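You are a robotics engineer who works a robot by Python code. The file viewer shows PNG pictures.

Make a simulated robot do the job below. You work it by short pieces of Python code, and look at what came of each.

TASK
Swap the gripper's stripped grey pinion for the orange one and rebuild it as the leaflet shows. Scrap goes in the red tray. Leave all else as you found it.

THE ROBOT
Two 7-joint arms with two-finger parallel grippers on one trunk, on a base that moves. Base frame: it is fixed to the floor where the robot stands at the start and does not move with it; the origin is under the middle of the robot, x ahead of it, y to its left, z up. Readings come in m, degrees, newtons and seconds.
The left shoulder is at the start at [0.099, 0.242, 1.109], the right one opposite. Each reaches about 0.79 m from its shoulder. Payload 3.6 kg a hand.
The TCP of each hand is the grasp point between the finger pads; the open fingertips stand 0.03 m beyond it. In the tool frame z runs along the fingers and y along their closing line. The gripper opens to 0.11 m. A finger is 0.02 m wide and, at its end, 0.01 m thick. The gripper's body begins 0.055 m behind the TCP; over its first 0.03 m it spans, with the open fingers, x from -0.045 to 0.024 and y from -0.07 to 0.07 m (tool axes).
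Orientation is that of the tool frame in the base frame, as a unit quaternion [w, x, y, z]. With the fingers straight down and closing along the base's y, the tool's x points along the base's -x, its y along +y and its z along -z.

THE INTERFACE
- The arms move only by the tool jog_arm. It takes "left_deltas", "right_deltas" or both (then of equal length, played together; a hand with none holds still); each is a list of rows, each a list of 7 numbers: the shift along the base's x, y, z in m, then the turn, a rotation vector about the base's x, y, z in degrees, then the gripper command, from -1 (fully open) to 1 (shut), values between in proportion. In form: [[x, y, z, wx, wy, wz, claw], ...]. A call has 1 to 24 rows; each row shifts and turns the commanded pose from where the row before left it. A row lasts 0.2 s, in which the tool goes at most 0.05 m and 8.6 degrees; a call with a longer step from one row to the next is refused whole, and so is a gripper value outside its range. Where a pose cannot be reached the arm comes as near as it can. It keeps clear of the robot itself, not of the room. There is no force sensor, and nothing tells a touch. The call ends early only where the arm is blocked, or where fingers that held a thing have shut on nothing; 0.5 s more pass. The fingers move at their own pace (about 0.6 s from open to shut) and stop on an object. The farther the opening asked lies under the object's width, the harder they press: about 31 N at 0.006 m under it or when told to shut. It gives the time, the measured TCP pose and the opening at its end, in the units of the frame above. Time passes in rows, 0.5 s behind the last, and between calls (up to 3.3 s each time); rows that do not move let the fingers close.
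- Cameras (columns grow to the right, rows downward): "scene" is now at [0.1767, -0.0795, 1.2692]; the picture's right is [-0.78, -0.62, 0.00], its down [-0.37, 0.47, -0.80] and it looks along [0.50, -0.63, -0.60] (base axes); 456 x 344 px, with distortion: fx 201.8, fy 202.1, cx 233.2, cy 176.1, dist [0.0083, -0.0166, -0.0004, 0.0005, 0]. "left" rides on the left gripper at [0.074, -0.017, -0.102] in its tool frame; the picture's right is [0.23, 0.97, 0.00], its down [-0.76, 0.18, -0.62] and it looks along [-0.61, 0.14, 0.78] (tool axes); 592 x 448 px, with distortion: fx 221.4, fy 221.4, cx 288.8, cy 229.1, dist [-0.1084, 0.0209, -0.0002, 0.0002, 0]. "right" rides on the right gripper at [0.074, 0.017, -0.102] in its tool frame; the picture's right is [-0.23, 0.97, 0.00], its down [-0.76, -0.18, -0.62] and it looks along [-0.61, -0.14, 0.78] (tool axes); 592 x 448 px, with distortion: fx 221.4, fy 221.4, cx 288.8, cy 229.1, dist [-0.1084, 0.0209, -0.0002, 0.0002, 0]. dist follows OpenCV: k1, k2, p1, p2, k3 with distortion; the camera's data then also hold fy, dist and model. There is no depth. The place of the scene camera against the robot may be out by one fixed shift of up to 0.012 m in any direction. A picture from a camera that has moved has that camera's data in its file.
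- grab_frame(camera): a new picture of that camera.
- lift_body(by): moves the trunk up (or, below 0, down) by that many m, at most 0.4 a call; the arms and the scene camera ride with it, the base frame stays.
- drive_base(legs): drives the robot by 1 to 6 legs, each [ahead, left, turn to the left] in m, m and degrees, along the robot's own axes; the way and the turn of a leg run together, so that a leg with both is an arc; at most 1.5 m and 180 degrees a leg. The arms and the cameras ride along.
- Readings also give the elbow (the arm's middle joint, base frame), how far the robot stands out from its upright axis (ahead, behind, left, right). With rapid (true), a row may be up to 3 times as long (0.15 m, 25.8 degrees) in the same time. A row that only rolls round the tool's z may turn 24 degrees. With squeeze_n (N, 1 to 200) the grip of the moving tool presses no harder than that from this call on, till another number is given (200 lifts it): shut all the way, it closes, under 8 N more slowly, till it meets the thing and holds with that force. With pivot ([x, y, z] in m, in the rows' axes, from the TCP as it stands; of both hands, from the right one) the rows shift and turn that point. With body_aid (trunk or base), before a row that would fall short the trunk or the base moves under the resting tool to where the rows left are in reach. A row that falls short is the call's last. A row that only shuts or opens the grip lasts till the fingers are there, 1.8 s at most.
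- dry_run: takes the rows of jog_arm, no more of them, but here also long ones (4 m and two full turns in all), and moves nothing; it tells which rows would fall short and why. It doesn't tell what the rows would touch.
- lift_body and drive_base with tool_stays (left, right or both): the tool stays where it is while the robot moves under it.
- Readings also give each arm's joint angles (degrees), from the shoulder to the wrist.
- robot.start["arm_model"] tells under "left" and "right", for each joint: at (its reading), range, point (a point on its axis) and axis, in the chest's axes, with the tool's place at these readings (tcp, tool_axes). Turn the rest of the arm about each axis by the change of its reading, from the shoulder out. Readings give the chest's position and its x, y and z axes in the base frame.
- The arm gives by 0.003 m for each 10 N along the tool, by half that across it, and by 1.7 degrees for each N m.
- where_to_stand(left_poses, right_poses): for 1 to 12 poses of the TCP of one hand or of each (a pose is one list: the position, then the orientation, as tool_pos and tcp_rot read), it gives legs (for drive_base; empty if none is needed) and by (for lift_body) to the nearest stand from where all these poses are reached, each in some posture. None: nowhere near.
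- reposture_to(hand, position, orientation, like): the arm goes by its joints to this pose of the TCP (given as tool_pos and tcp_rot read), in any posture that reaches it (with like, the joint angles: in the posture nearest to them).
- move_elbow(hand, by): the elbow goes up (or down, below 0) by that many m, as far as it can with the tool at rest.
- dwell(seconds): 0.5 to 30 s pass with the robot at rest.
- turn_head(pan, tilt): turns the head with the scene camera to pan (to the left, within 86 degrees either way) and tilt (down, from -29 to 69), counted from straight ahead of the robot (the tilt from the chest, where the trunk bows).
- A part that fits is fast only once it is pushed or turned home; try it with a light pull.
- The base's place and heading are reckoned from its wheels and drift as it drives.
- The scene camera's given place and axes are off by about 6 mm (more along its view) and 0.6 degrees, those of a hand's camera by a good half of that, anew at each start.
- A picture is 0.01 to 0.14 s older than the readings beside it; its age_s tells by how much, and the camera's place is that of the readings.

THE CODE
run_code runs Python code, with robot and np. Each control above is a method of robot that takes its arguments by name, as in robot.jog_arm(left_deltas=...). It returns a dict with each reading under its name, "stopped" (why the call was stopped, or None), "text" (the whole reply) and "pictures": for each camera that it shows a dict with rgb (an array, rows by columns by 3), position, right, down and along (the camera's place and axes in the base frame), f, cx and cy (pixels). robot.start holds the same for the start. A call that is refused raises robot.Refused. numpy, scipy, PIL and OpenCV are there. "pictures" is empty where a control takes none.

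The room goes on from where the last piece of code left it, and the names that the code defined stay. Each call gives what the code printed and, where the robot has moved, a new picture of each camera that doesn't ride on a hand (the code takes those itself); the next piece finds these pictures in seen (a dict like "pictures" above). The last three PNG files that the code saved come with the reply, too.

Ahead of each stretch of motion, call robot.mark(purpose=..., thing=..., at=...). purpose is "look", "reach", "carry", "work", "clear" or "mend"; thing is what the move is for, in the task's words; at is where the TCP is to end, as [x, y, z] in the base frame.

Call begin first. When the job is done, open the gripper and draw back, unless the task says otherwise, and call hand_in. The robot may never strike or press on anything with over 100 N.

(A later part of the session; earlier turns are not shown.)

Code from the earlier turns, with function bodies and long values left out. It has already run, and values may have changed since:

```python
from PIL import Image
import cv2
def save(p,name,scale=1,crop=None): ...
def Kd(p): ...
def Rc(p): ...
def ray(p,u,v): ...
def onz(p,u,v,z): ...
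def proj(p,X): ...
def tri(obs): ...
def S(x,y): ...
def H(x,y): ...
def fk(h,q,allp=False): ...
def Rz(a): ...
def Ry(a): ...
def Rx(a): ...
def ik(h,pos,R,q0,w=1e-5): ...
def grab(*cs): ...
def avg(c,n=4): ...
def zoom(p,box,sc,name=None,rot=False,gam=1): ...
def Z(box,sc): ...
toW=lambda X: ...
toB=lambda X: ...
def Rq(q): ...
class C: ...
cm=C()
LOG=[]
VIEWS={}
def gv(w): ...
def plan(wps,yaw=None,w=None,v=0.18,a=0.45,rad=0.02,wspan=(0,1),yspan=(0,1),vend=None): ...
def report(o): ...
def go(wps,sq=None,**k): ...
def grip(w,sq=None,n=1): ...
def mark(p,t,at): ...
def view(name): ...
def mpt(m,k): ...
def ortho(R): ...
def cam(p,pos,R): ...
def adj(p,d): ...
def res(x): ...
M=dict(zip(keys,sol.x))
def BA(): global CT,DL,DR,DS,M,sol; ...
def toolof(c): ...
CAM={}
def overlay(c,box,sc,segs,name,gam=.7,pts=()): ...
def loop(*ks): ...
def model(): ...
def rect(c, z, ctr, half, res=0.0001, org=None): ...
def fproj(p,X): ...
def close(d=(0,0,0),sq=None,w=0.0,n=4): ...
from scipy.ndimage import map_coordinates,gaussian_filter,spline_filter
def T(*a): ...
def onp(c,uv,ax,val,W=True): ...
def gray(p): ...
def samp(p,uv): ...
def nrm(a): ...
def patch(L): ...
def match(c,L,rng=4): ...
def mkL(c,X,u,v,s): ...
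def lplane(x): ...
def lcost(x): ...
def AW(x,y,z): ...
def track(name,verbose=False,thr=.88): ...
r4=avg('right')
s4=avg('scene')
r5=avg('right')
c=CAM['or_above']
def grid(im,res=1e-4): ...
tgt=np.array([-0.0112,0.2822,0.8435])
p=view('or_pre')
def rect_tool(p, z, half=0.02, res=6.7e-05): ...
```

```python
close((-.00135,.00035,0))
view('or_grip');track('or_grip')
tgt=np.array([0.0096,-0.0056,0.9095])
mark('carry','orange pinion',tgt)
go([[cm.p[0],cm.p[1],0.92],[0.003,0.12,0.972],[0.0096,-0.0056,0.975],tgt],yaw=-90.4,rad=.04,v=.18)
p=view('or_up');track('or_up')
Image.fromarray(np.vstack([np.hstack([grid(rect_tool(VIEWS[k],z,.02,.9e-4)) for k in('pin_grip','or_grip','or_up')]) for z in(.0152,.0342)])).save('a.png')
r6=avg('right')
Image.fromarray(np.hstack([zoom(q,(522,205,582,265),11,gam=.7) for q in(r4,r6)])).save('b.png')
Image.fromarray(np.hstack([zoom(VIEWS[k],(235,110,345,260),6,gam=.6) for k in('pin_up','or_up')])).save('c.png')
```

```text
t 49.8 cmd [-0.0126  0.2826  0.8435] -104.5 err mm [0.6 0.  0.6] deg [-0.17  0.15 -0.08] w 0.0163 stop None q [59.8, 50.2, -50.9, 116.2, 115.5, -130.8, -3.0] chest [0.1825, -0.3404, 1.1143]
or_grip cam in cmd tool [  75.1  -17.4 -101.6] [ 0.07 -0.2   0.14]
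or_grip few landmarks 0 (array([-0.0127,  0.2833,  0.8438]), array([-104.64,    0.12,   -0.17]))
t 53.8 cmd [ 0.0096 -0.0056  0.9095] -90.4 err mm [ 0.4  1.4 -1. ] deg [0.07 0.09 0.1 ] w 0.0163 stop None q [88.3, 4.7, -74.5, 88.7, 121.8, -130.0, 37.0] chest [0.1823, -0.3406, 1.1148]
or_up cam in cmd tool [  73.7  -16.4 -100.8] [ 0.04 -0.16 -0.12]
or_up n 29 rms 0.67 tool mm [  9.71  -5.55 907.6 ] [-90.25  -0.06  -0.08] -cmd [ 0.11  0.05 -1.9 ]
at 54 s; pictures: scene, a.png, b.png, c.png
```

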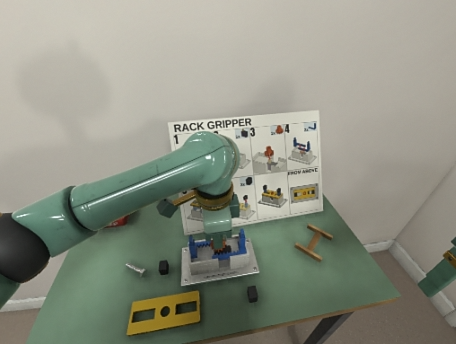

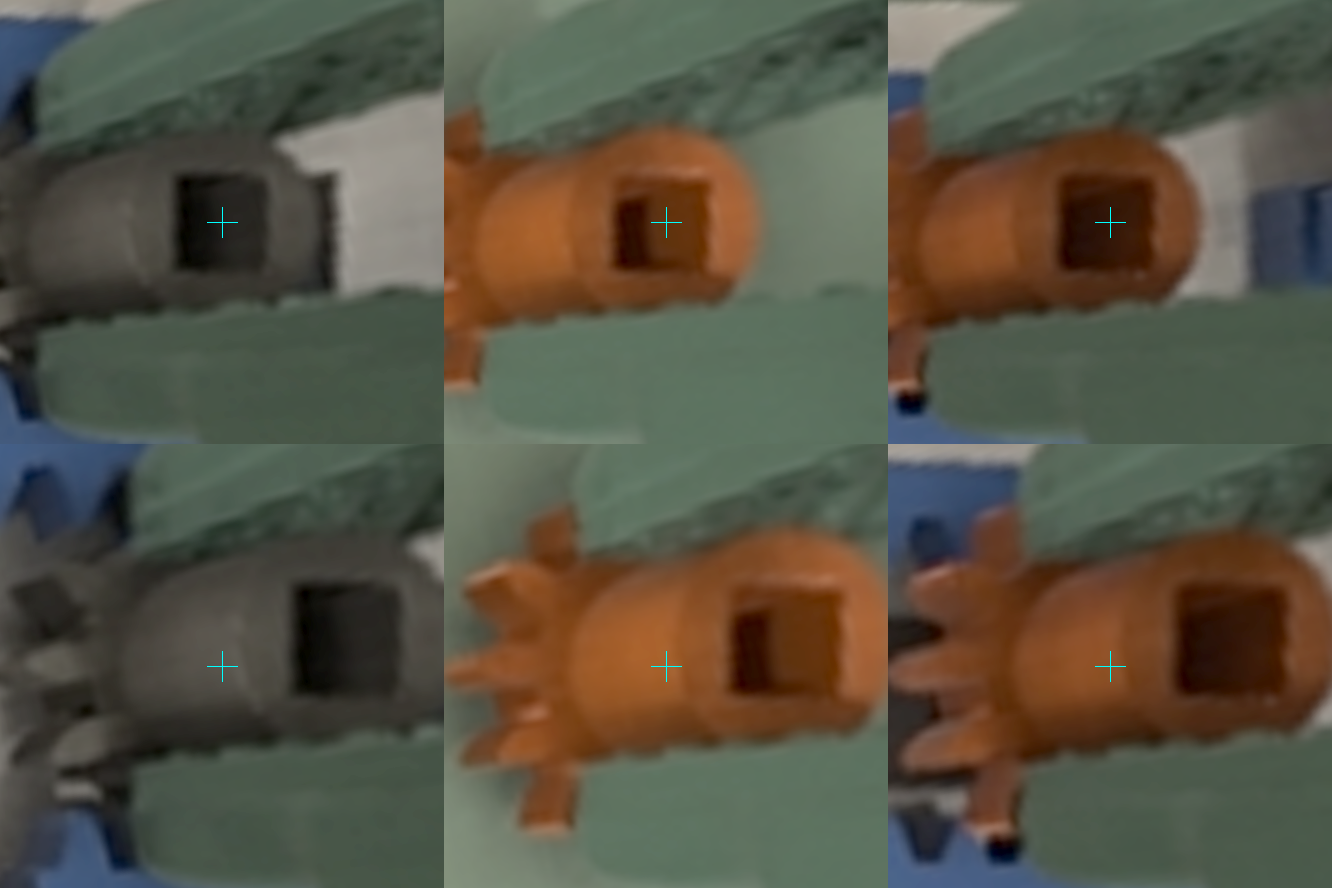

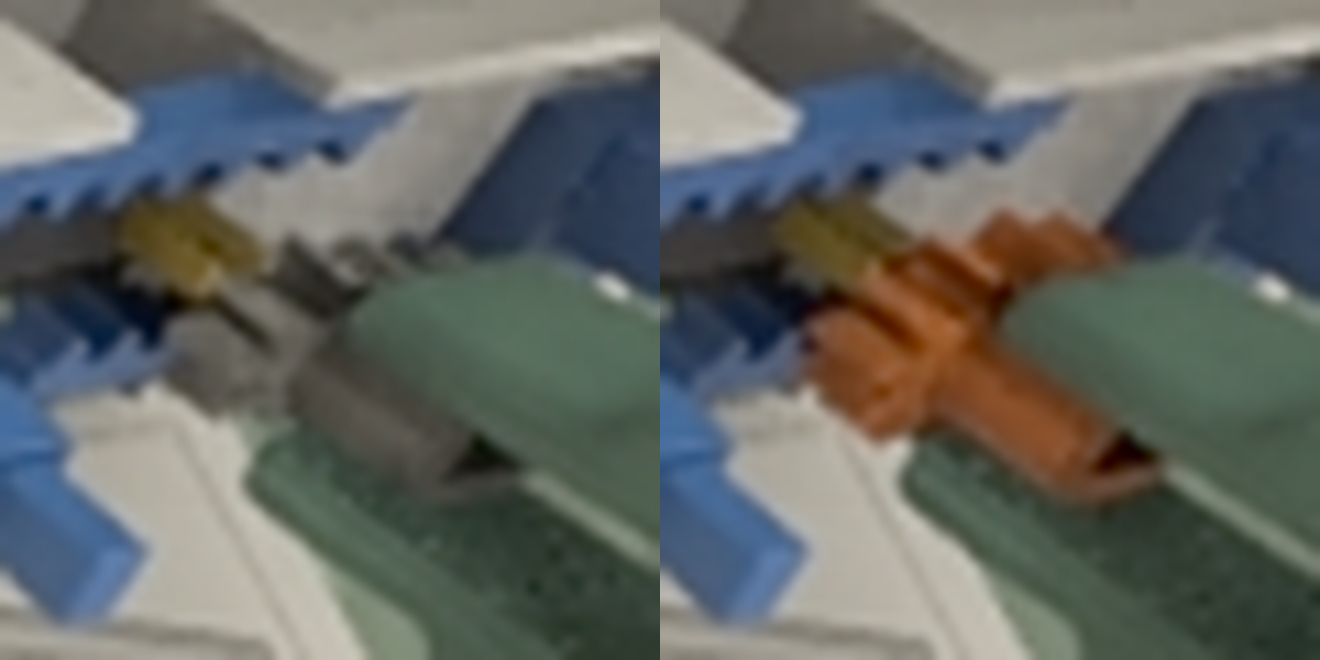

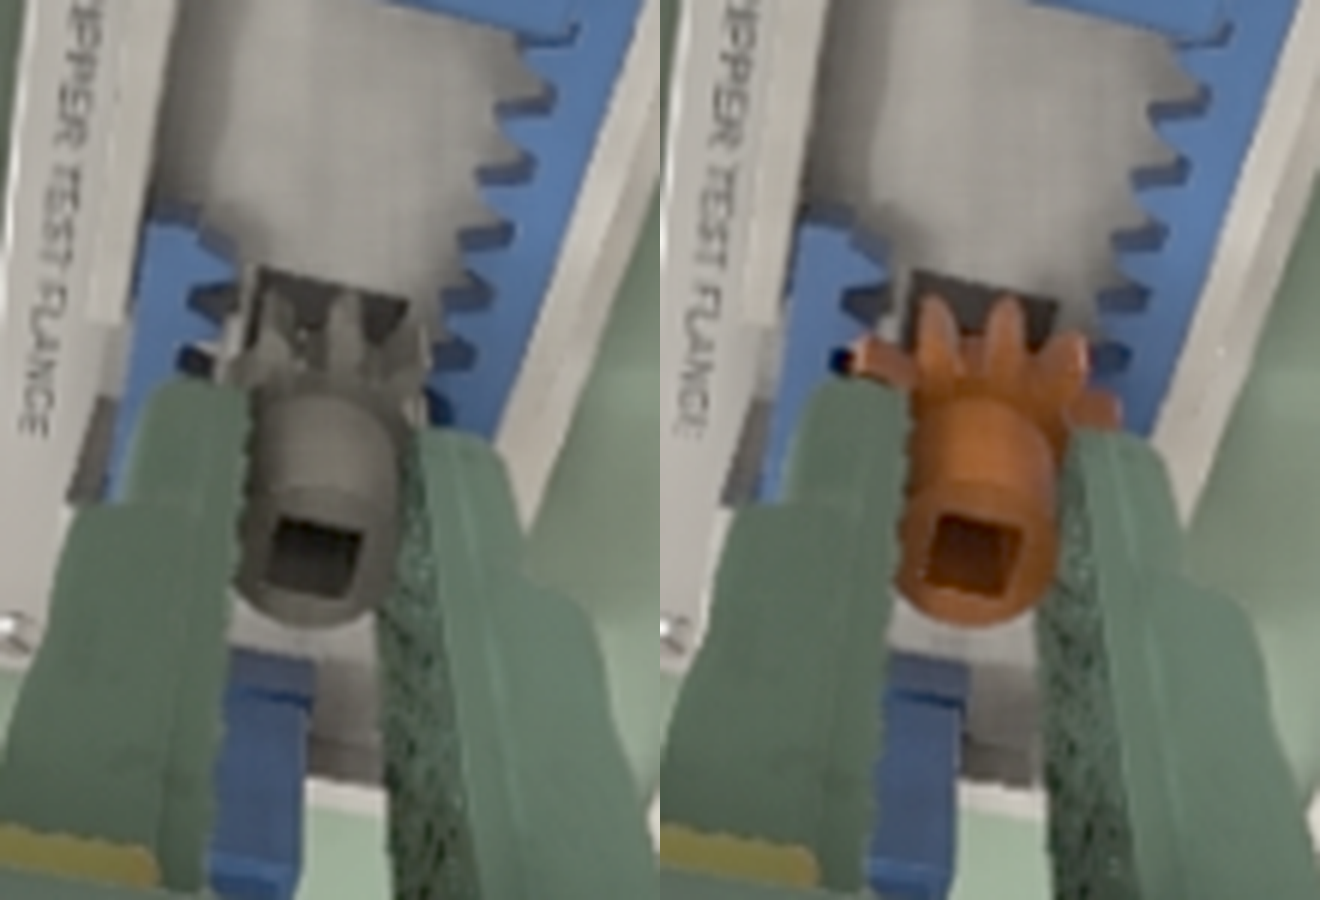

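```python
c=dict(CAM['r1']);c['rgb']=r5['rgb']
sq=lambda z,h=.004:[AW(-h,-h,z),AW(-h,h,z),AW(h,h,z),AW(h,-h,z),AW(-h,-h,z)]
overlay(c,(522,205,582,255),16,[sq(.842),sq(.855),sq(.8702)],'a.png')
c=dict(CAM['r1']);overlay(c,(522,205,582,255),16,[sq(.842),sq(.855),sq(.8702)],'b.png')
```

```text
at 54 s; pictures: a.png, b.png
```

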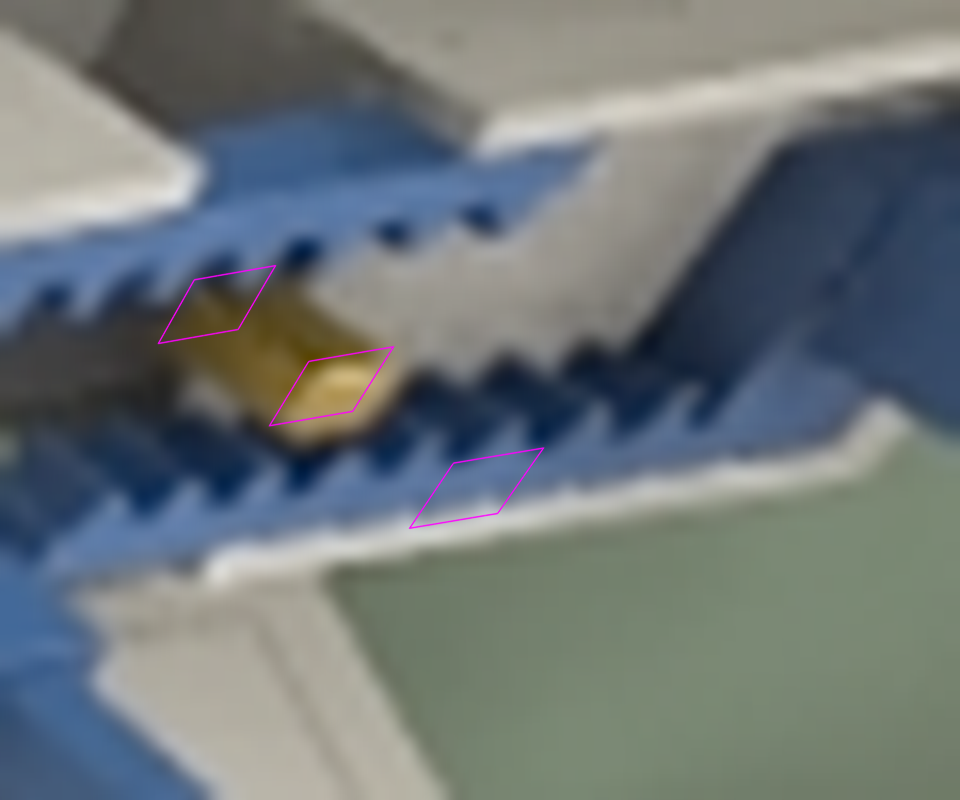

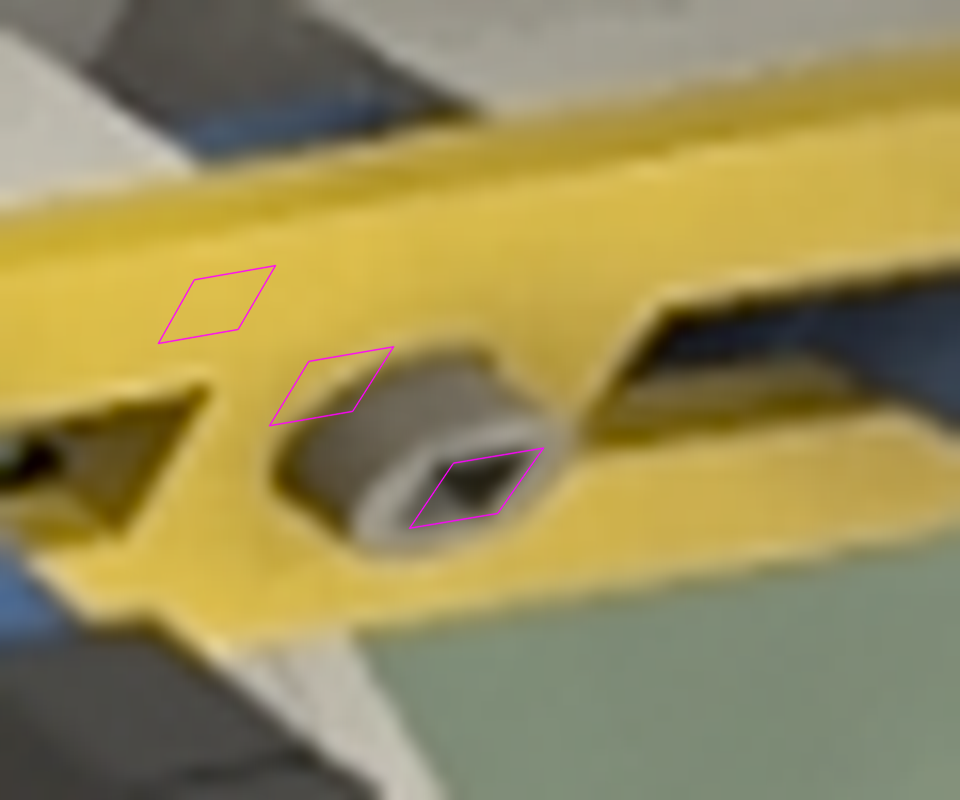

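```python
tgt=np.array([0.0096,-0.0057,0.893])
mark('work','orange pinion',tgt)
go([tgt],v=.018)
p=view('or_in1');track('or_in1')
r7=avg('right')
Image.fromarray(np.hstack([zoom(VIEWS[k],(235,110,345,260),6,gam=.6) for k in('or_up','or_in1')])).save('a.png')
zoom(r7,(512,195,592,265),11,'b.png',gam=.7)
```

```text
t 55.4 cmd [ 0.0096 -0.0057  0.893 ] -90.4 err mm [-0.9 -0.6  1.7] deg [0.07 0.09 0.1 ] w 0.0163 stop None q [86.2, 4.6, -74.7, 88.4, 119.0, -129.0, 35.7] chest [0.1822, -0.3404, 1.1148]
or_in1 cam in cmd tool [  73.1  -16.6 -101.3] [ 0.02 -0.1  -0.12]
or_in1 n 28 rms 1.25 tool mm [  9.64  -6.09 892.67] [-90.25  -0.12  -0.08] -cmd [ 0.04 -0.39 -0.33]
at 55 s; pictures: scene, a.png, b.png
```

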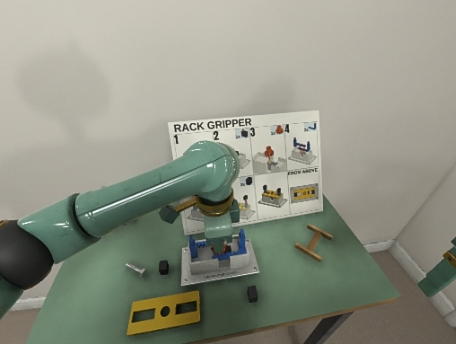

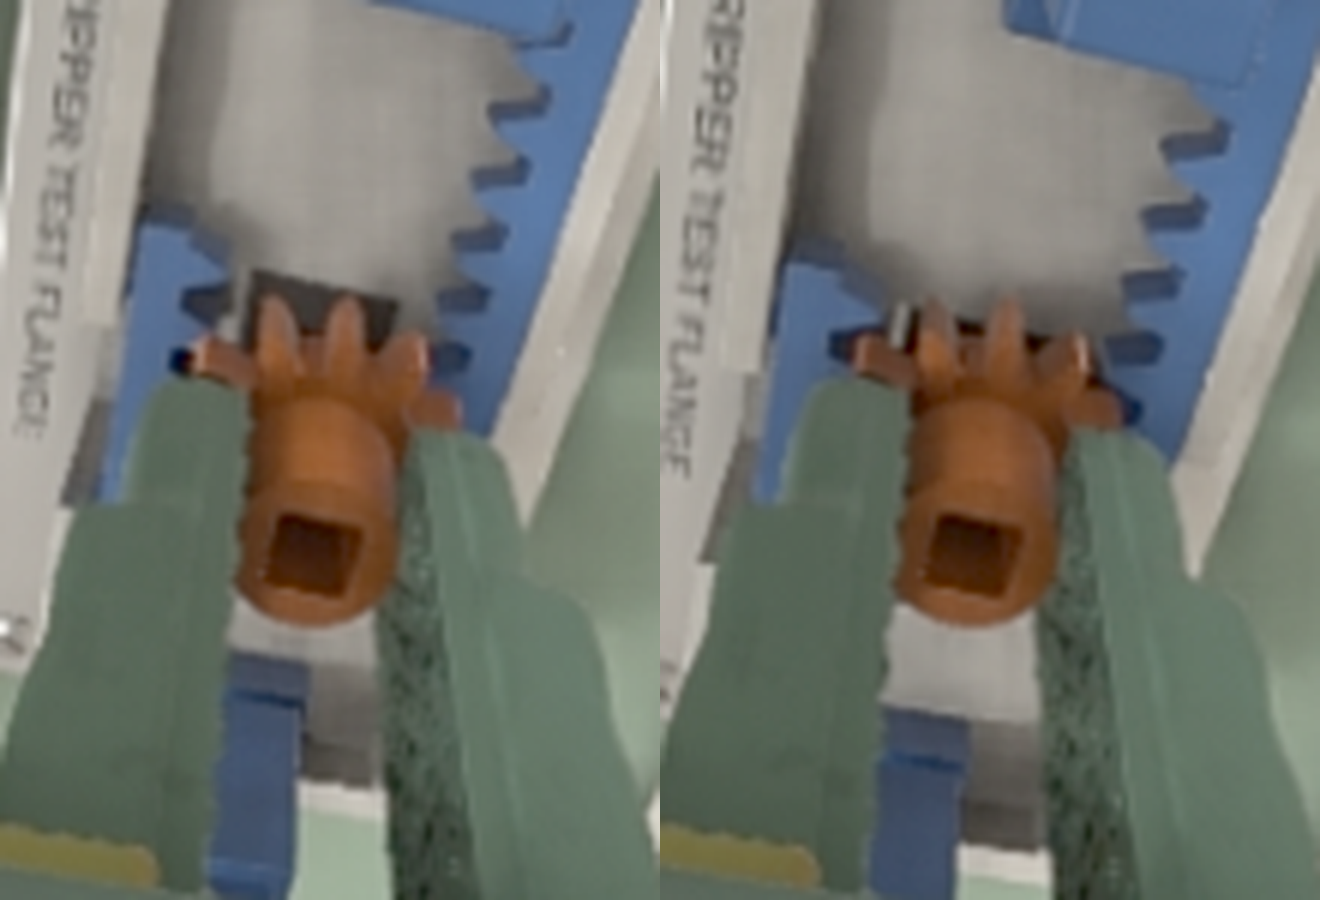

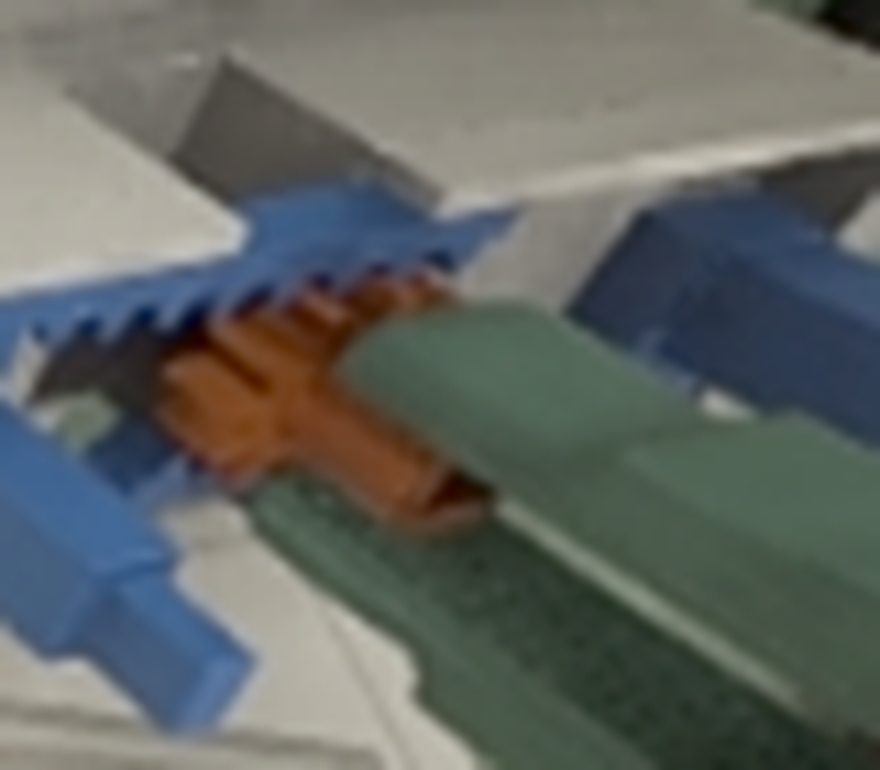

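```python
tgt=np.array([0.0096,-0.0056,0.8815])
mark('work','orange pinion',tgt)
go([tgt],v=.015)
p=view('or_in2');track('or_in2')
r8=avg('right')
Image.fromarray(np.hstack([zoom(VIEWS[k],(235,110,345,260),6,gam=.6) for k in('pin_grip','or_in2')])).save('a.png')
c=dict(CAM['r1']);c['rgb']=r8['rgb'];overlay(c,(522,205,582,255),16,[sq(.8702)],'b.png')
Image.fromarray(np.hstack([grid(rect(CAM[k],M['zh'],(M['cx'],M['cy']),(.025,.03),1e-4)) for k in('pin_grip','or_in2')])).save('c.png')
```

```text
t 56.7 cmd [ 0.0096 -0.0056  0.8815] -90.4 err mm [-1.1 -0.2  5.7] deg [-0.13 -0.19  0.17] w 0.0163 stop None q [85.3, 4.6, -74.8, 88.4, 117.7, -128.4, 35.0] chest [0.1807, -0.3398, 1.1152]
or_in2 cam in cmd tool [  74.1  -17.5 -106.9] [-0.25 -0.18 -0.03]
or_in2 n 28 rms 0.93 tool mm [  9.43  -5.95 886.54] [-90.3   -0.26  -0.2 ] -cmd [-0.17 -0.35  5.04]
at 57 s; pictures: scene, a.png, b.png, c.png
```

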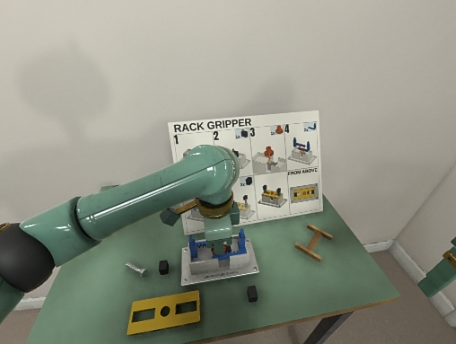

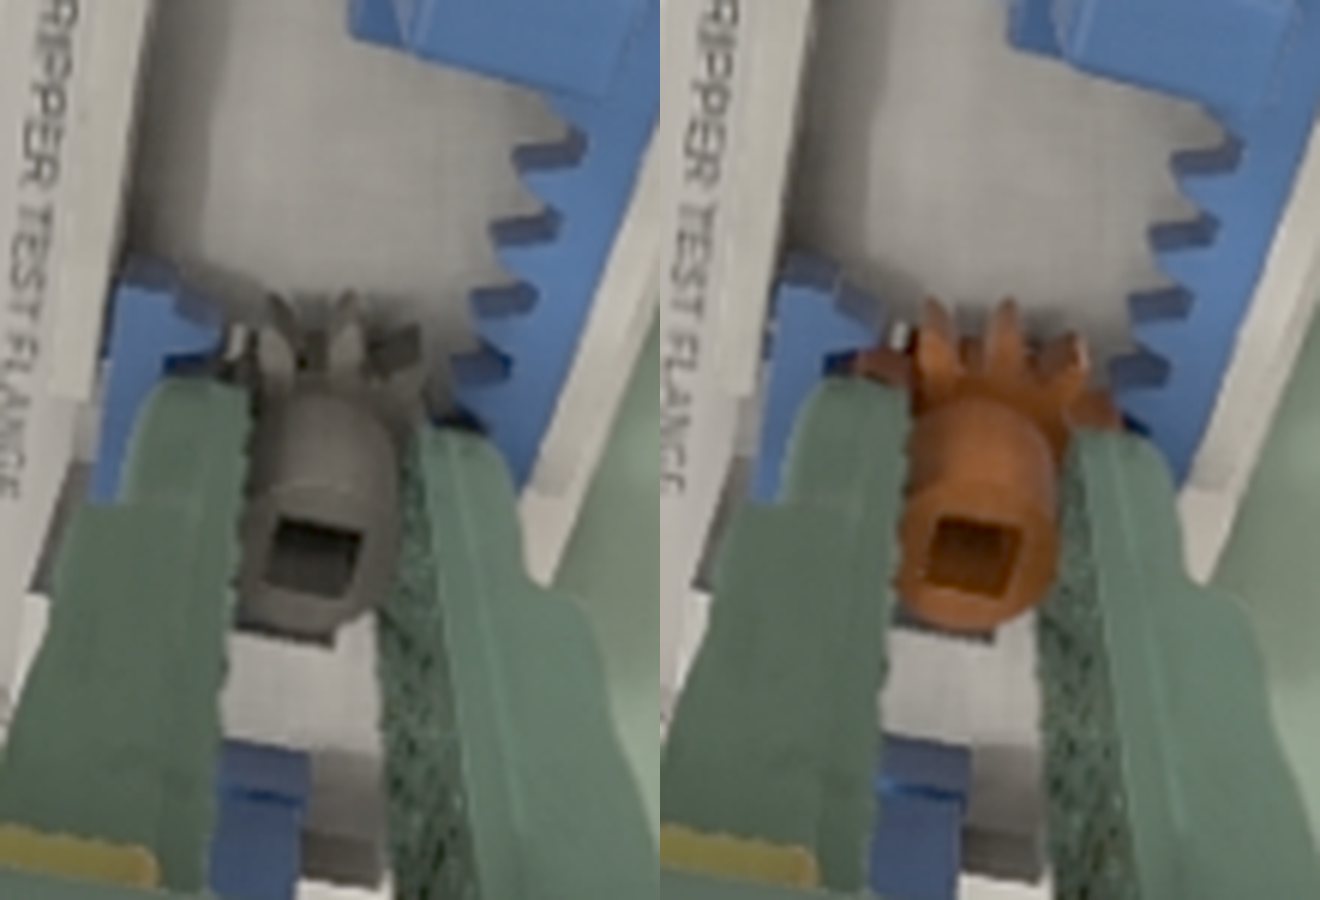

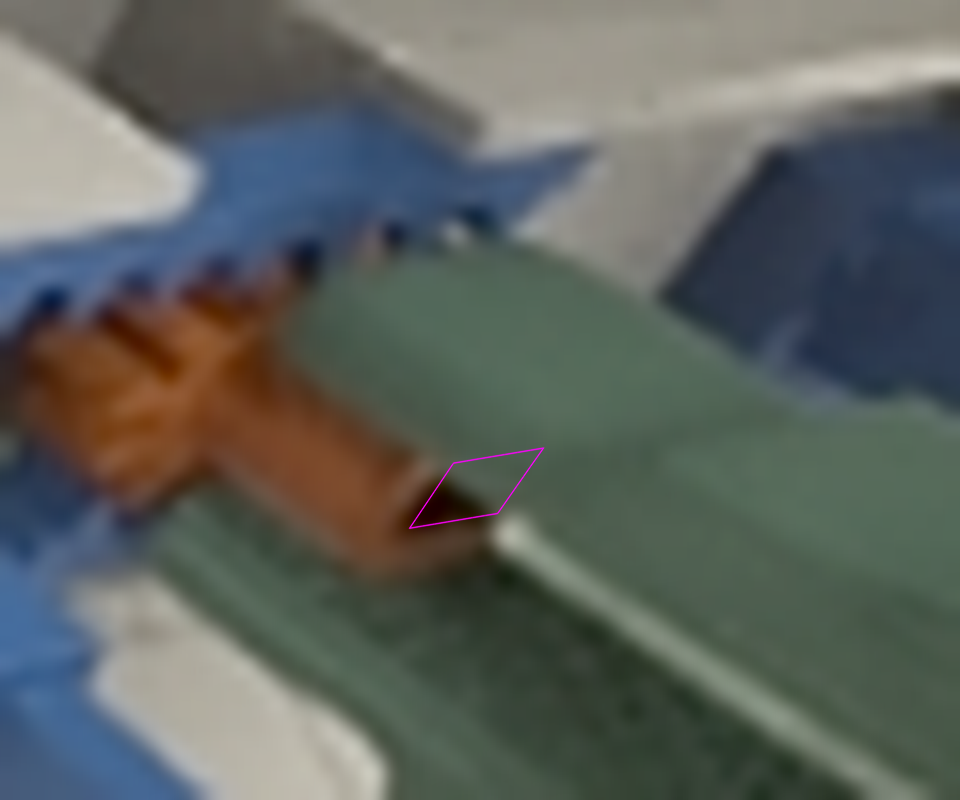

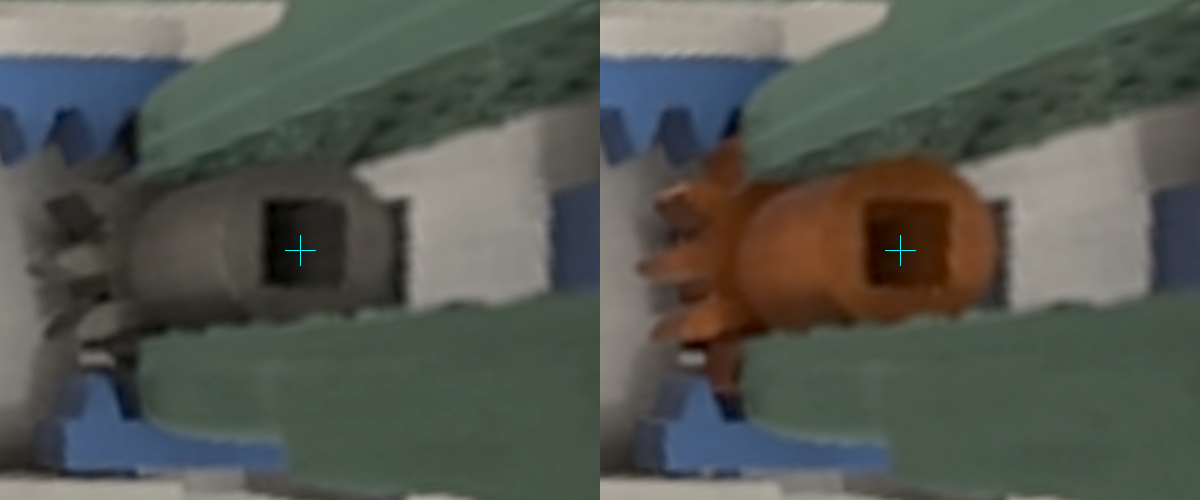

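```python
tgt=np.array([0.0096,-0.0056,0.879])
mark('work','orange pinion',tgt)
go([tgt],v=.012)
view('or_in3');track('or_in3')
mark('work','orange pinion',[0.0096,-0.0057,0.892])
go([[0.0096,-0.0057,0.8868]],v=.03)
o=robot.jog_arm(left_deltas=[[0,0,0,0,0,0,1]]*2+[[0,0,.0013,0,0,0,1]]*4,squeeze_n=1.5);cm.p=cm.p+[0,0,.0052];report(o)
view('or_pull');track('or_pull')
Image.fromarray(np.vstack([np.hstack([grid(rect(CAM[k],M['zh'],(M['cx'],M['cy']),(.02,.03),1e-4)) for k in ks]) for ks in(('pin_grip','or_in2'),('or_in3','or_pull'))])).save('a.png')
r8=avg('right');c['rgb']=r8['rgb'];overlay(c,(522,205,582,255),16,[sq(.8702)],'b.png')
```

```text
t 57.2 cmd [ 0.0096 -0.0056  0.879 ] -90.4 err mm [-1.1 -0.2  8.2] deg [-0.1  -0.35  0.17] w 0.0163 stop None q [85.2, 4.7, -74.8, 88.4, 117.5, -128.4, 35.0] chest [0.1804, -0.3397, 1.1153]
or_in3 cam in cmd tool [  74.2  -17.7 -109.3] [-0.35 -0.19 -0.03]
or_in3 n 27 rms 1.16 tool mm [  9.3   -5.93 886.47] [-90.3   -0.41  -0.21] -cmd [-0.3  -0.33  7.47]
t 58.0 cmd [ 0.0096 -0.0057  0.8868] -90.4 err mm [ 0.8  0.6 -0.5] deg [-0.32 -0.06  0.17] w 0.0163 stop None q [85.4, 4.9, -74.8, 88.6, 117.9, -128.3, 35.0] chest [0.1816, -0.3405, 1.1133]
t 59.4 cmd [ 0.0096 -0.0057  0.892 ] -90.4 err mm [ 0.  -0.8 -1.4] deg [0.32 0.06 0.17] w 0.0175 stop None q [85.8, 4.5, -74.3, 88.2, 119.3, -130.0, 36.1] chest [0.1818, -0.3394, 1.1121]
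or_pull cam in cmd tool [  74.4  -16.9 -101.2] [ 0.25  0.23 -0.2 ]
or_pull n 30 rms 0.74 tool mm [ 10.13  -5.1  889.99] [-90.16   0.1    0.21] -cmd [ 0.53  0.6  -2.01]
at 59 s; pictures: scene, a.png, b.png
```

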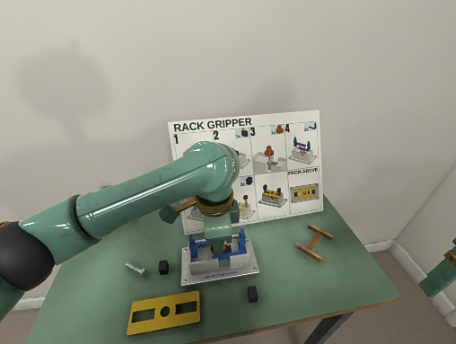

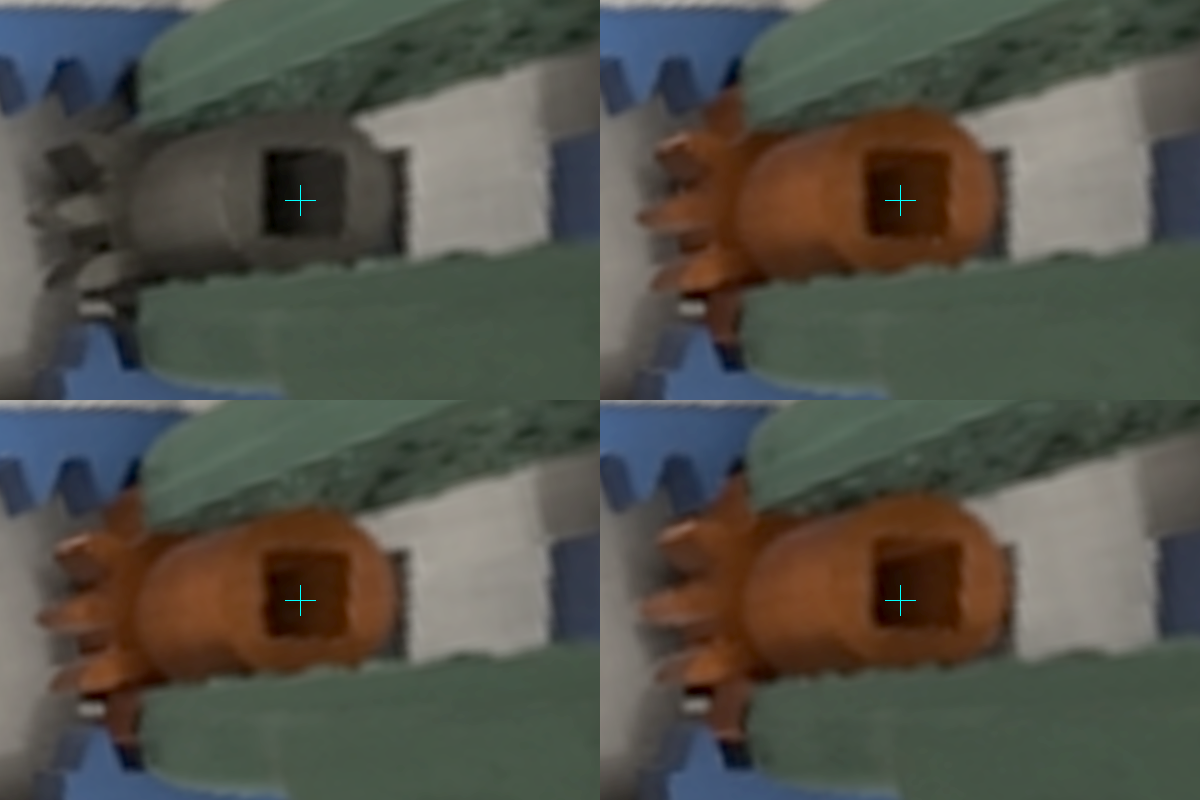

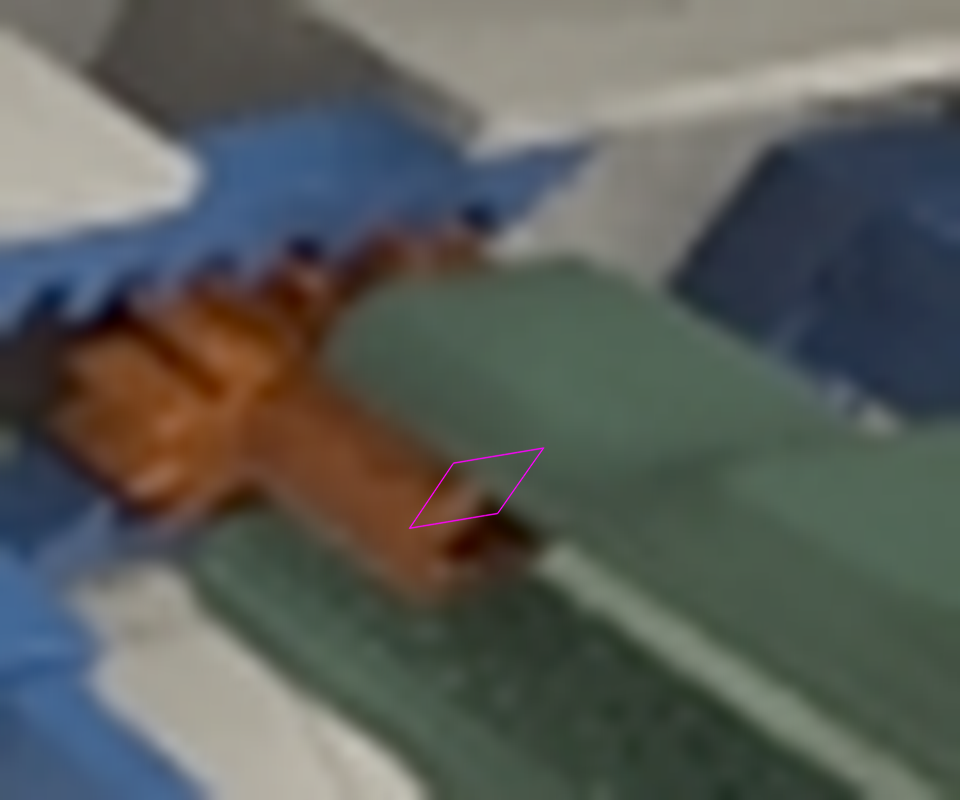

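```python
view('or_pull2');track('or_pull2')
def sqfit(k,tool=False,z=None):
    im=(rect_tool(VIEWS[k],z or .0152,.008,5e-5) if tool else rect(CAM[k],z or M['zh'],(M['cx'],M['cy']),(.008,.008),5e-5)).astype(float)@[.3,.59,.11]
    im=gaussian_filter(im,2);gx=np.gradient(im,axis=1);gy=np.gradient(im,axis=0);cx=cy=160
    for _ in range(2):
        a=gx[int(cy)-50:int(cy)+50].mean(0);b=gy[:,int(cx)-50:int(cx)+50].mean(1)
        x0,x1=30+a[30:130].argmin(),200+a[200:300].argmax();y0,y1=30+b[30:130].argmin(),200+b[200:290].argmax();cx,cy=(x0+x1)/2,(y0+y1)/2
    return np.array([159.5-cy,159.5-cx,y1-y0,x1-x0])*.05
for k in('pin_pre','pin_grip','pin_up','or_up','or_in1','or_in2','or_in3','or_pull','or_pull2'): print(k,'world X,Y',sqfit(k),'tool y,x',sqfit(k,True))
for p_,y_,o_ in LOG:
    Rch=np.array(o_['chest axes']).T
    print(o_['time'],p_,((toW(o_['left_tool_pos'])-p_)*1e3).round(1),(toW(o_['chest position'])*1e3).round(1),(toW(o_['right_tool_pos'])*1e3).round(1),o_['left_width'])
```

```text
or_pull2 cam in cmd tool [  74.4  -16.9 -101.2] [ 0.25  0.23 -0.2 ]
or_pull2 n 30 rms 0.74 tool mm [ 10.13  -5.1  889.99] [-90.16   0.1    0.21] -cmd [ 0.53  0.6  -2.01]
pin_pre world X,Y [ 0.75  -0.425  8.75   8.5  ] tool y,x [-0.55   0.325  8.75   8.5  ]
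pin_grip world X,Y [ 0.725 -0.4    8.9    8.55 ] tool y,x [-0.025  0.125  8.9    8.6  ]
pin_up world X,Y [-2.475 -2.375  8.     8.5  ] tool y,x [0.    0.075 8.85  8.6  ]
or_up world X,Y [-2.425 -0.725  8.1    9.   ] tool y,x [-0.05   0.375  8.65   8.7  ]
or_in1 world X,Y [-0.025  0.3   12.9    8.75 ] tool y,x [-0.1    0.375  8.65   8.7  ]
or_in2 world X,Y [ 0.65  -0.675  8.75   8.6  ] tool y,x [-0.1    0.325  8.65   8.5  ]
or_in3 world X,Y [ 0.65 -0.6   8.75  8.65] tool y,x [-0.025  0.35   8.7    8.55 ]
or_pull world X,Y [ 1.725 -1.65   9.     9.05 ] tool y,x [-0.075  0.375  8.7    8.7  ]
or_pull2 world X,Y [ 1.75 -1.7   9.05  8.95] tool y,x [-0.05   0.375  8.75   8.7  ]
8.1 [0.001 0.045 0.975] [-2.7  0.3 -0.3] [-390.6   28.  1112.5] [-184.7 -349.7  990.7] 0.0501
9.8 [0.0097 0.05   0.922 ] [-2.3 -0.4 -1.2] [-390.5   28.  1112.5] [-184.4 -349.7  990.6] 0.04
10.5 [0.0104 0.05   0.922 ] [ 0.2  0.3 -0.3] [-390.6   28.8 1113.8] [-184.4 -349.7  990.5] 0.0237
12.0 [0.0104 0.05   0.95  ] [-0.4 -0.2 -0.9] [-390.5   28.7 1113.8] [-184.4 -349.7  990.5] 0.0235
14.0 [0.0104 0.124  0.831 ] [-1.6 -0.6  2. ] [-390.6   30.  1113.4] [-183.4 -350.6  991.9] 0.0235
14.7 [0.0104 0.124  0.834 ] [-2.1  0.5 -1.4] [-390.2   28.7 1112.2] [-182.7 -350.4  989.6] 0.0405
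17.9 [ 0.0095 -0.0615  0.922 ] [-0.9 -1.4  0.6] [-390.7   28.4 1114.3] [-182.6 -350.6  989.4] 0.0405
18.4 [ 0.0095 -0.0615  0.922 ] [-0.9 -0.9  1. ] [-390.9   28.6 1114.4] [-182.8 -350.3  989.6] 0.0234
19.9 [ 0.0095 -0.0615  0.95  ] [-0.7  0.4  1.3] [-390.7   28.5 1114.4] [-182.6 -350.5  989.4] 0.0234
22.1 [-0.085  -0.065   0.8335] [ 1.4 -0.2  1.2] [-390.9   28.8 1114.1] [-182.9 -350.3  989.6] 0.0234
22.9 [-0.085  -0.065   0.8335] [ 1.7 -0.9 -2.3] [-390.5   28.5 1113.8] [-182.6 -350.5  989.5] 0.0408
25.9 [ 0.0099 -0.0057  0.8842] [-1.3 -1.4 -1.2] [-390.5   28.6 1113.9] [-182.7 -350.4  989.5] 0.0739
27.0 [ 0.0104 -0.005   0.8842] [-0.6 -1.2 -1.2] [-390.5   28.6 1113.9] [-182.7 -350.4  989.4] 0.0571
28.4 [ 0.0099 -0.005   0.9002] [ 0.4 -0.3  0.7] [-390.5   28.6 1113.9] [-182.6 -350.4  989.4] 0.0571
30.3 [ 0.0095 -0.0054  0.946 ] [-1.6  1.2  0.6] [-390.1   26.6 1112.8] [-182.5 -350.5  989.5] 0.0571
32.9 [-0.084  0.115  0.832] [ 0.5 -2.5 -0.2] [-389.5   28.8 1113.6] [-182.7 -350.3  989.5] 0.0571
33.6 [-0.084   0.115   0.8305] [-0.7 -1.5  0. ] [-389.4   28.8 1113.6] [-182.7 -350.3  989.5] 0.0721
36.2 [ 0.0099 -0.0057  0.925 ] [-0.6 -1.4 -2.2] [-390.6   29.  1113.8] [-182.6 -350.5  989.5] 0.0344
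37.4 [ 0.0099 -0.0054  0.8865] [ 1.4 -0.9  0.4] [-390.6   29.  1113.8] [-182.6 -350.4  989.5] 0.0344
38.1 [ 0.0096 -0.0054  0.8865] [ 1.2 -0.9  0.2] [-390.7   29.1 1113.8] [-182.7 -350.4  989.5] 0.0168
39.9 [ 0.0096 -0.0059  0.9085] [-0.4 -0.8 -0.2] [-389.7   28.4 1115.1] [-182.6 -350.4  989.4] 0.0168
43.9 [0.208  0.29   0.8495] [ 0.2  0.2 -1.4] [-389.6   28.6 1113. ] [-182.6 -350.4  989.5] 0.0168
44.9 [0.208  0.29   0.8485] [-0.   0.  -0.2] [-389.7   28.7 1113. ] [-182.5 -350.2  989.5] 0.0355
47.9 [-0.0125  0.279   0.874 ] [-1.6 -1.3 -0.1] [-389.8   28.7 1113. ] [-182.7 -350.2  989.6] 0.0355
49.1 [-0.0112  0.2822  0.8435] [-0.  -0.6 -1.4] [-389.8   28.  1114.3] [-182.6 -350.3  989.5] 0.0355
49.8 [-0.0126  0.2826  0.8435] [0.6 0.  0.6] [-389.8   28.  1114.3] [-182.6 -350.3  989.5] 0.0163
53.8 [ 0.0096 -0.0056  0.9095] [ 0.4  1.4 -1. ] [-390.    27.7 1114.8] [-182.5 -350.6  989.4] 0.0163
55.4 [ 0.0096 -0.0057  0.893 ] [-0.9 -0.6  1.7] [-390.1   27.9 1114.8] [-182.7 -350.3  989.5] 0.0163
56.7 [ 0.0096 -0.0056  0.8815] [-1.1 -0.2  5.7] [-391.7   27.9 1115.2] [-183.8 -350.5  990.5] 0.0163
57.2 [ 0.0096 -0.0056  0.879 ] [-1.1 -0.2  8.2] [-392.1   27.9 1115.3] [-184.1 -350.5  990.6] 0.0163
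58.0 [ 0.0096 -0.0057  0.8868] [ 0.8  0.6 -0.5] [-390.7   27.6 1113.3] [-183.4 -350.5  990.6] 0.0163
59.4 [ 0.0096 -0.0057  0.892 ] [ 0.  -0.8 -1.4] [-390.9   28.7 1112.1] [-183.8 -351.4  990.8] 0.0175
at 59 s; pictures: none, as the robot has not moved
```

```python
mark('mend','orange pinion',[0.0096,-0.0057,0.906])
grip(0.0,sq=200,n=2)
go([[0.0096,-0.0057,0.906]],v=.03)
view('or_up2');track('or_up2');print(sqfit('or_up2',True))
r8=avg('right');c['rgb']=r8['rgb'];overlay(c,(512,195,592,265),11,[sq(.8702)],'b.png')
```

```text
t 59.9 cmd [ 0.0096 -0.0057  0.892 ] -90.4 err mm [-0.  -0.6 -0.9] deg [ 0.22 -0.29  0.26] w 0.0166 stop None q [85.8, 4.6, -74.4, 88.9, 118.9, -129.9, 36.5] chest [0.1819, -0.3394, 1.1121]
t 61.2 cmd [ 0.0096 -0.0057  0.906 ] -90.4 err mm [ 0.5 -1.3 -0.4] deg [ 0.19 -0.13  0.17] w 0.0166 stop None q [88.0, 4.5, -74.5, 88.6, 121.4, -130.2, 37.2] chest [0.1819, -0.3395, 1.1121]
or_up2 cam in cmd tool [  73.   -17.2 -100.7] [-0.28  0.04 -0.07]
or_up2 n 30 rms 1.28 tool mm [ 10.44  -6.24 904.23] [-90.23  -0.34   0.11] -cmd [ 0.84 -0.54 -1.77]
[0.025 0.375 8.6   8.7  ]
at 61 s; pictures: scene, b.png
```

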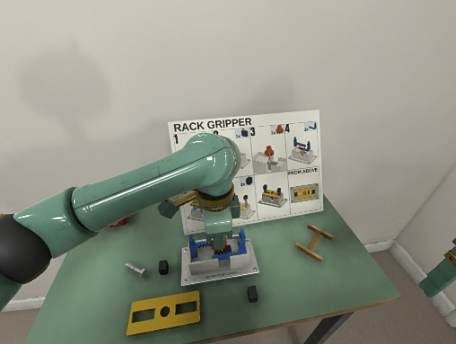

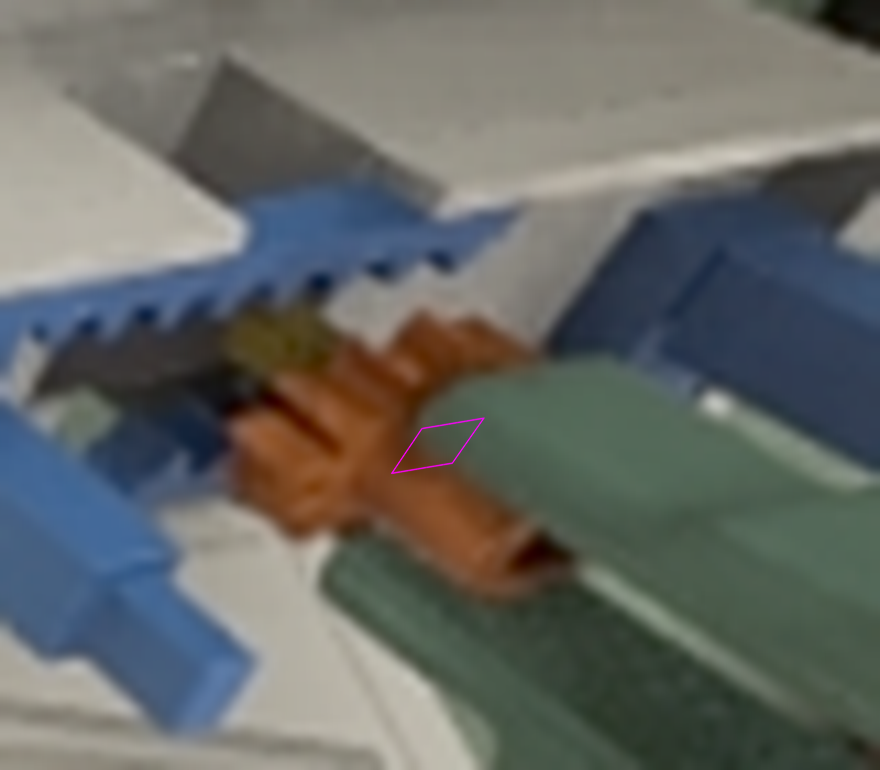

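```python
tgt=np.array([0.009,-0.0054,0.8785])
mark('work','orange pinion',tgt)
go([[0.0089,-0.0054,0.9048],tgt],v=.02,rad=.001)
view('or_in4');track('or_in4');print(sqfit('or_in4'),sqfit('or_in4',True))
Image.fromarray(np.hstack([zoom(VIEWS[k],(235,110,345,260),6,gam=.6) for k in('pin_grip','or_in4')])).save('a.png')
```

```text
t 63.6 cmd [ 0.009  -0.0054  0.8785] -90.4 err mm [-1.2 -1.4  8. ] deg [0.13 0.19 0.01] w 0.0166 stop None q [85.5, 4.5, -74.8, 88.2, 118.2, -128.8, 35.3] chest [0.1805, -0.3395, 1.1141]
or_in4 cam in cmd tool [  73.6  -18.4 -110.1] [ 0.   -0.03 -0.08]
or_in4 n 27 rms 0.88 tool mm [  8.32  -5.69 886.05] [-90.24  -0.09   0.07] -cmd [-0.68 -0.29  7.55]
[-0.5  -0.35  8.75  8.65] [-0.025  0.025  8.7    8.6  ]
at 64 s; pictures: scene, a.png
```

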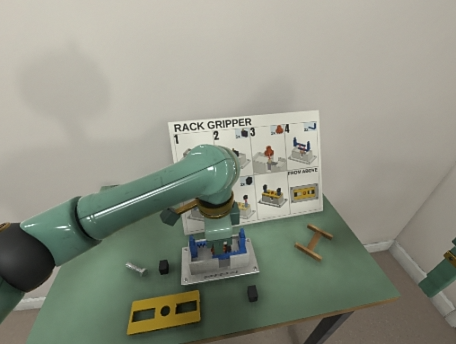

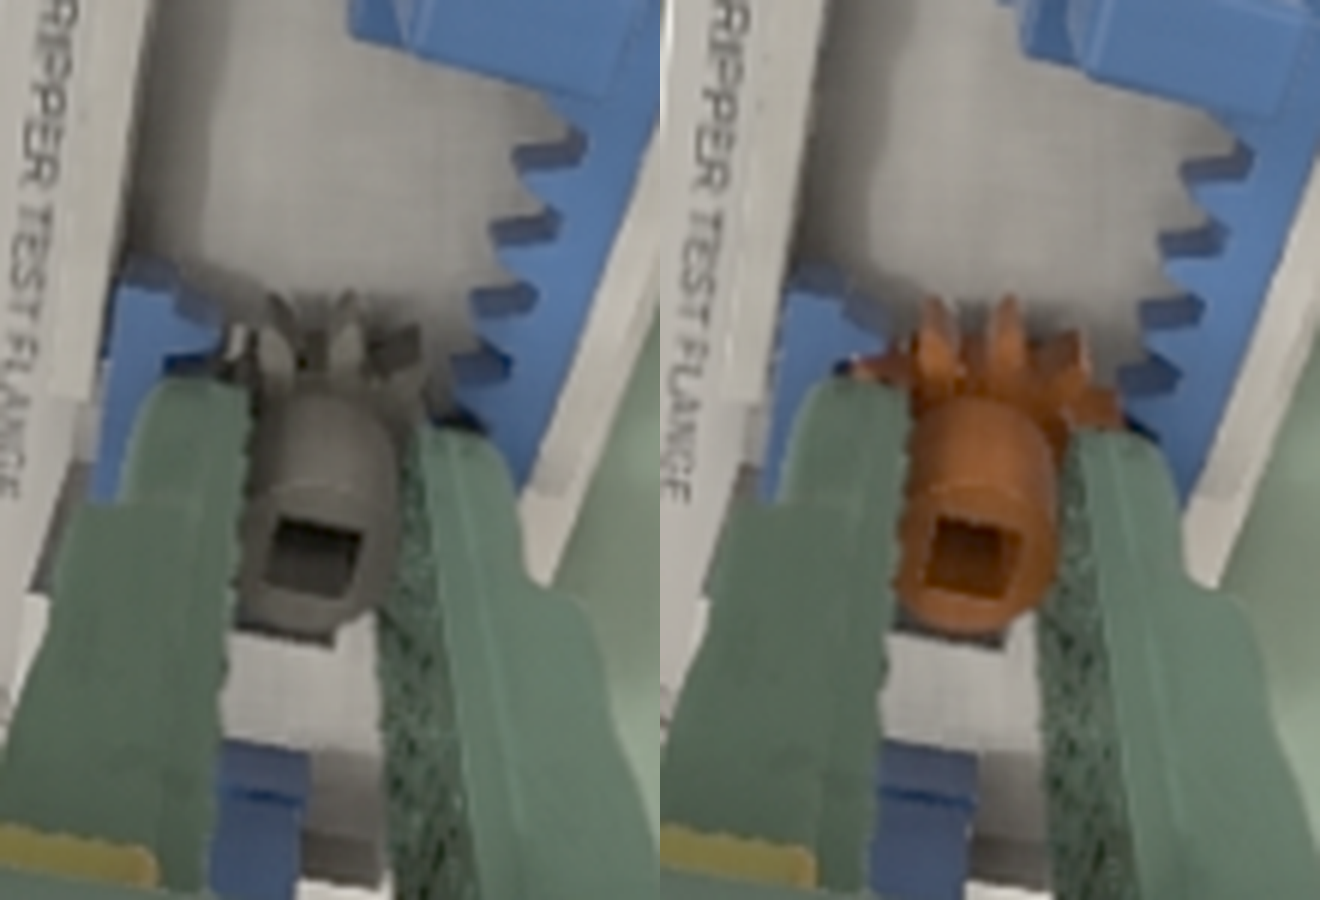

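```python
tgt=np.array([0.0095,-0.0054,0.8855])
mark('work','orange pinion',tgt)
go([[0.0098,-0.0054,0.8795],tgt],v=.015,rad=.001)
view('or_in5');track('or_in5');print(sqfit('or_in5'),sqfit('or_in5',True))
grip(0.0,sq=1,n=3)
view('or_in6');track('or_in6');print(sqfit('or_in6'),sqfit('or_in6',True))
Image.fromarray(np.hstack([zoom(VIEWS[k],(235,110,345,260),6,gam=.6) for k in('or_in5','or_in6')])).save('a.png')
```

```text
t 64.6 cmd [ 0.0095 -0.0054  0.8855] -90.4 err mm [-0.3  0.   1.2] deg [-0.03  0.16  0.01] w 0.0166 stop None q [85.6, 4.7, -74.9, 88.5, 118.3, -128.6, 35.4] chest [0.1804, -0.3397, 1.113]
or_in5 cam in cmd tool [  72.3  -17.5 -104.1] [ 0.06 -0.06 -0.03]
or_in5 n 26 rms 1.42 tool mm [  9.01  -5.75 886.09] [-90.24  -0.    -0.01] -cmd [-0.49 -0.35  0.59]
[ 0.2   -0.475  8.75   8.7  ] [0.    0.025 8.65  8.6  ]
t 65.5 cmd [ 0.0095 -0.0054  0.8855] -90.4 err mm [-0.1  0.5  1.1] deg [0.13 0.19 0.01] w 0.0178 stop None q [85.7, 4.7, -75.0, 88.5, 118.4, -128.6, 35.3] chest [0.1807, -0.3397, 1.1131]
or_in6 cam in cmd tool [  72.6  -17.2 -104.1] [0.04 0.06 0.03]
or_in6 n 24 rms 1.32 tool mm [  9.36  -5.19 885.95] [-90.27  -0.02  -0.03] -cmd [-0.14  0.21  0.45]
[ 0.525 -0.075  8.8    8.4  ] [ 0.   -0.25  8.75  8.35]
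at 65 s; pictures: scene, a.png
```

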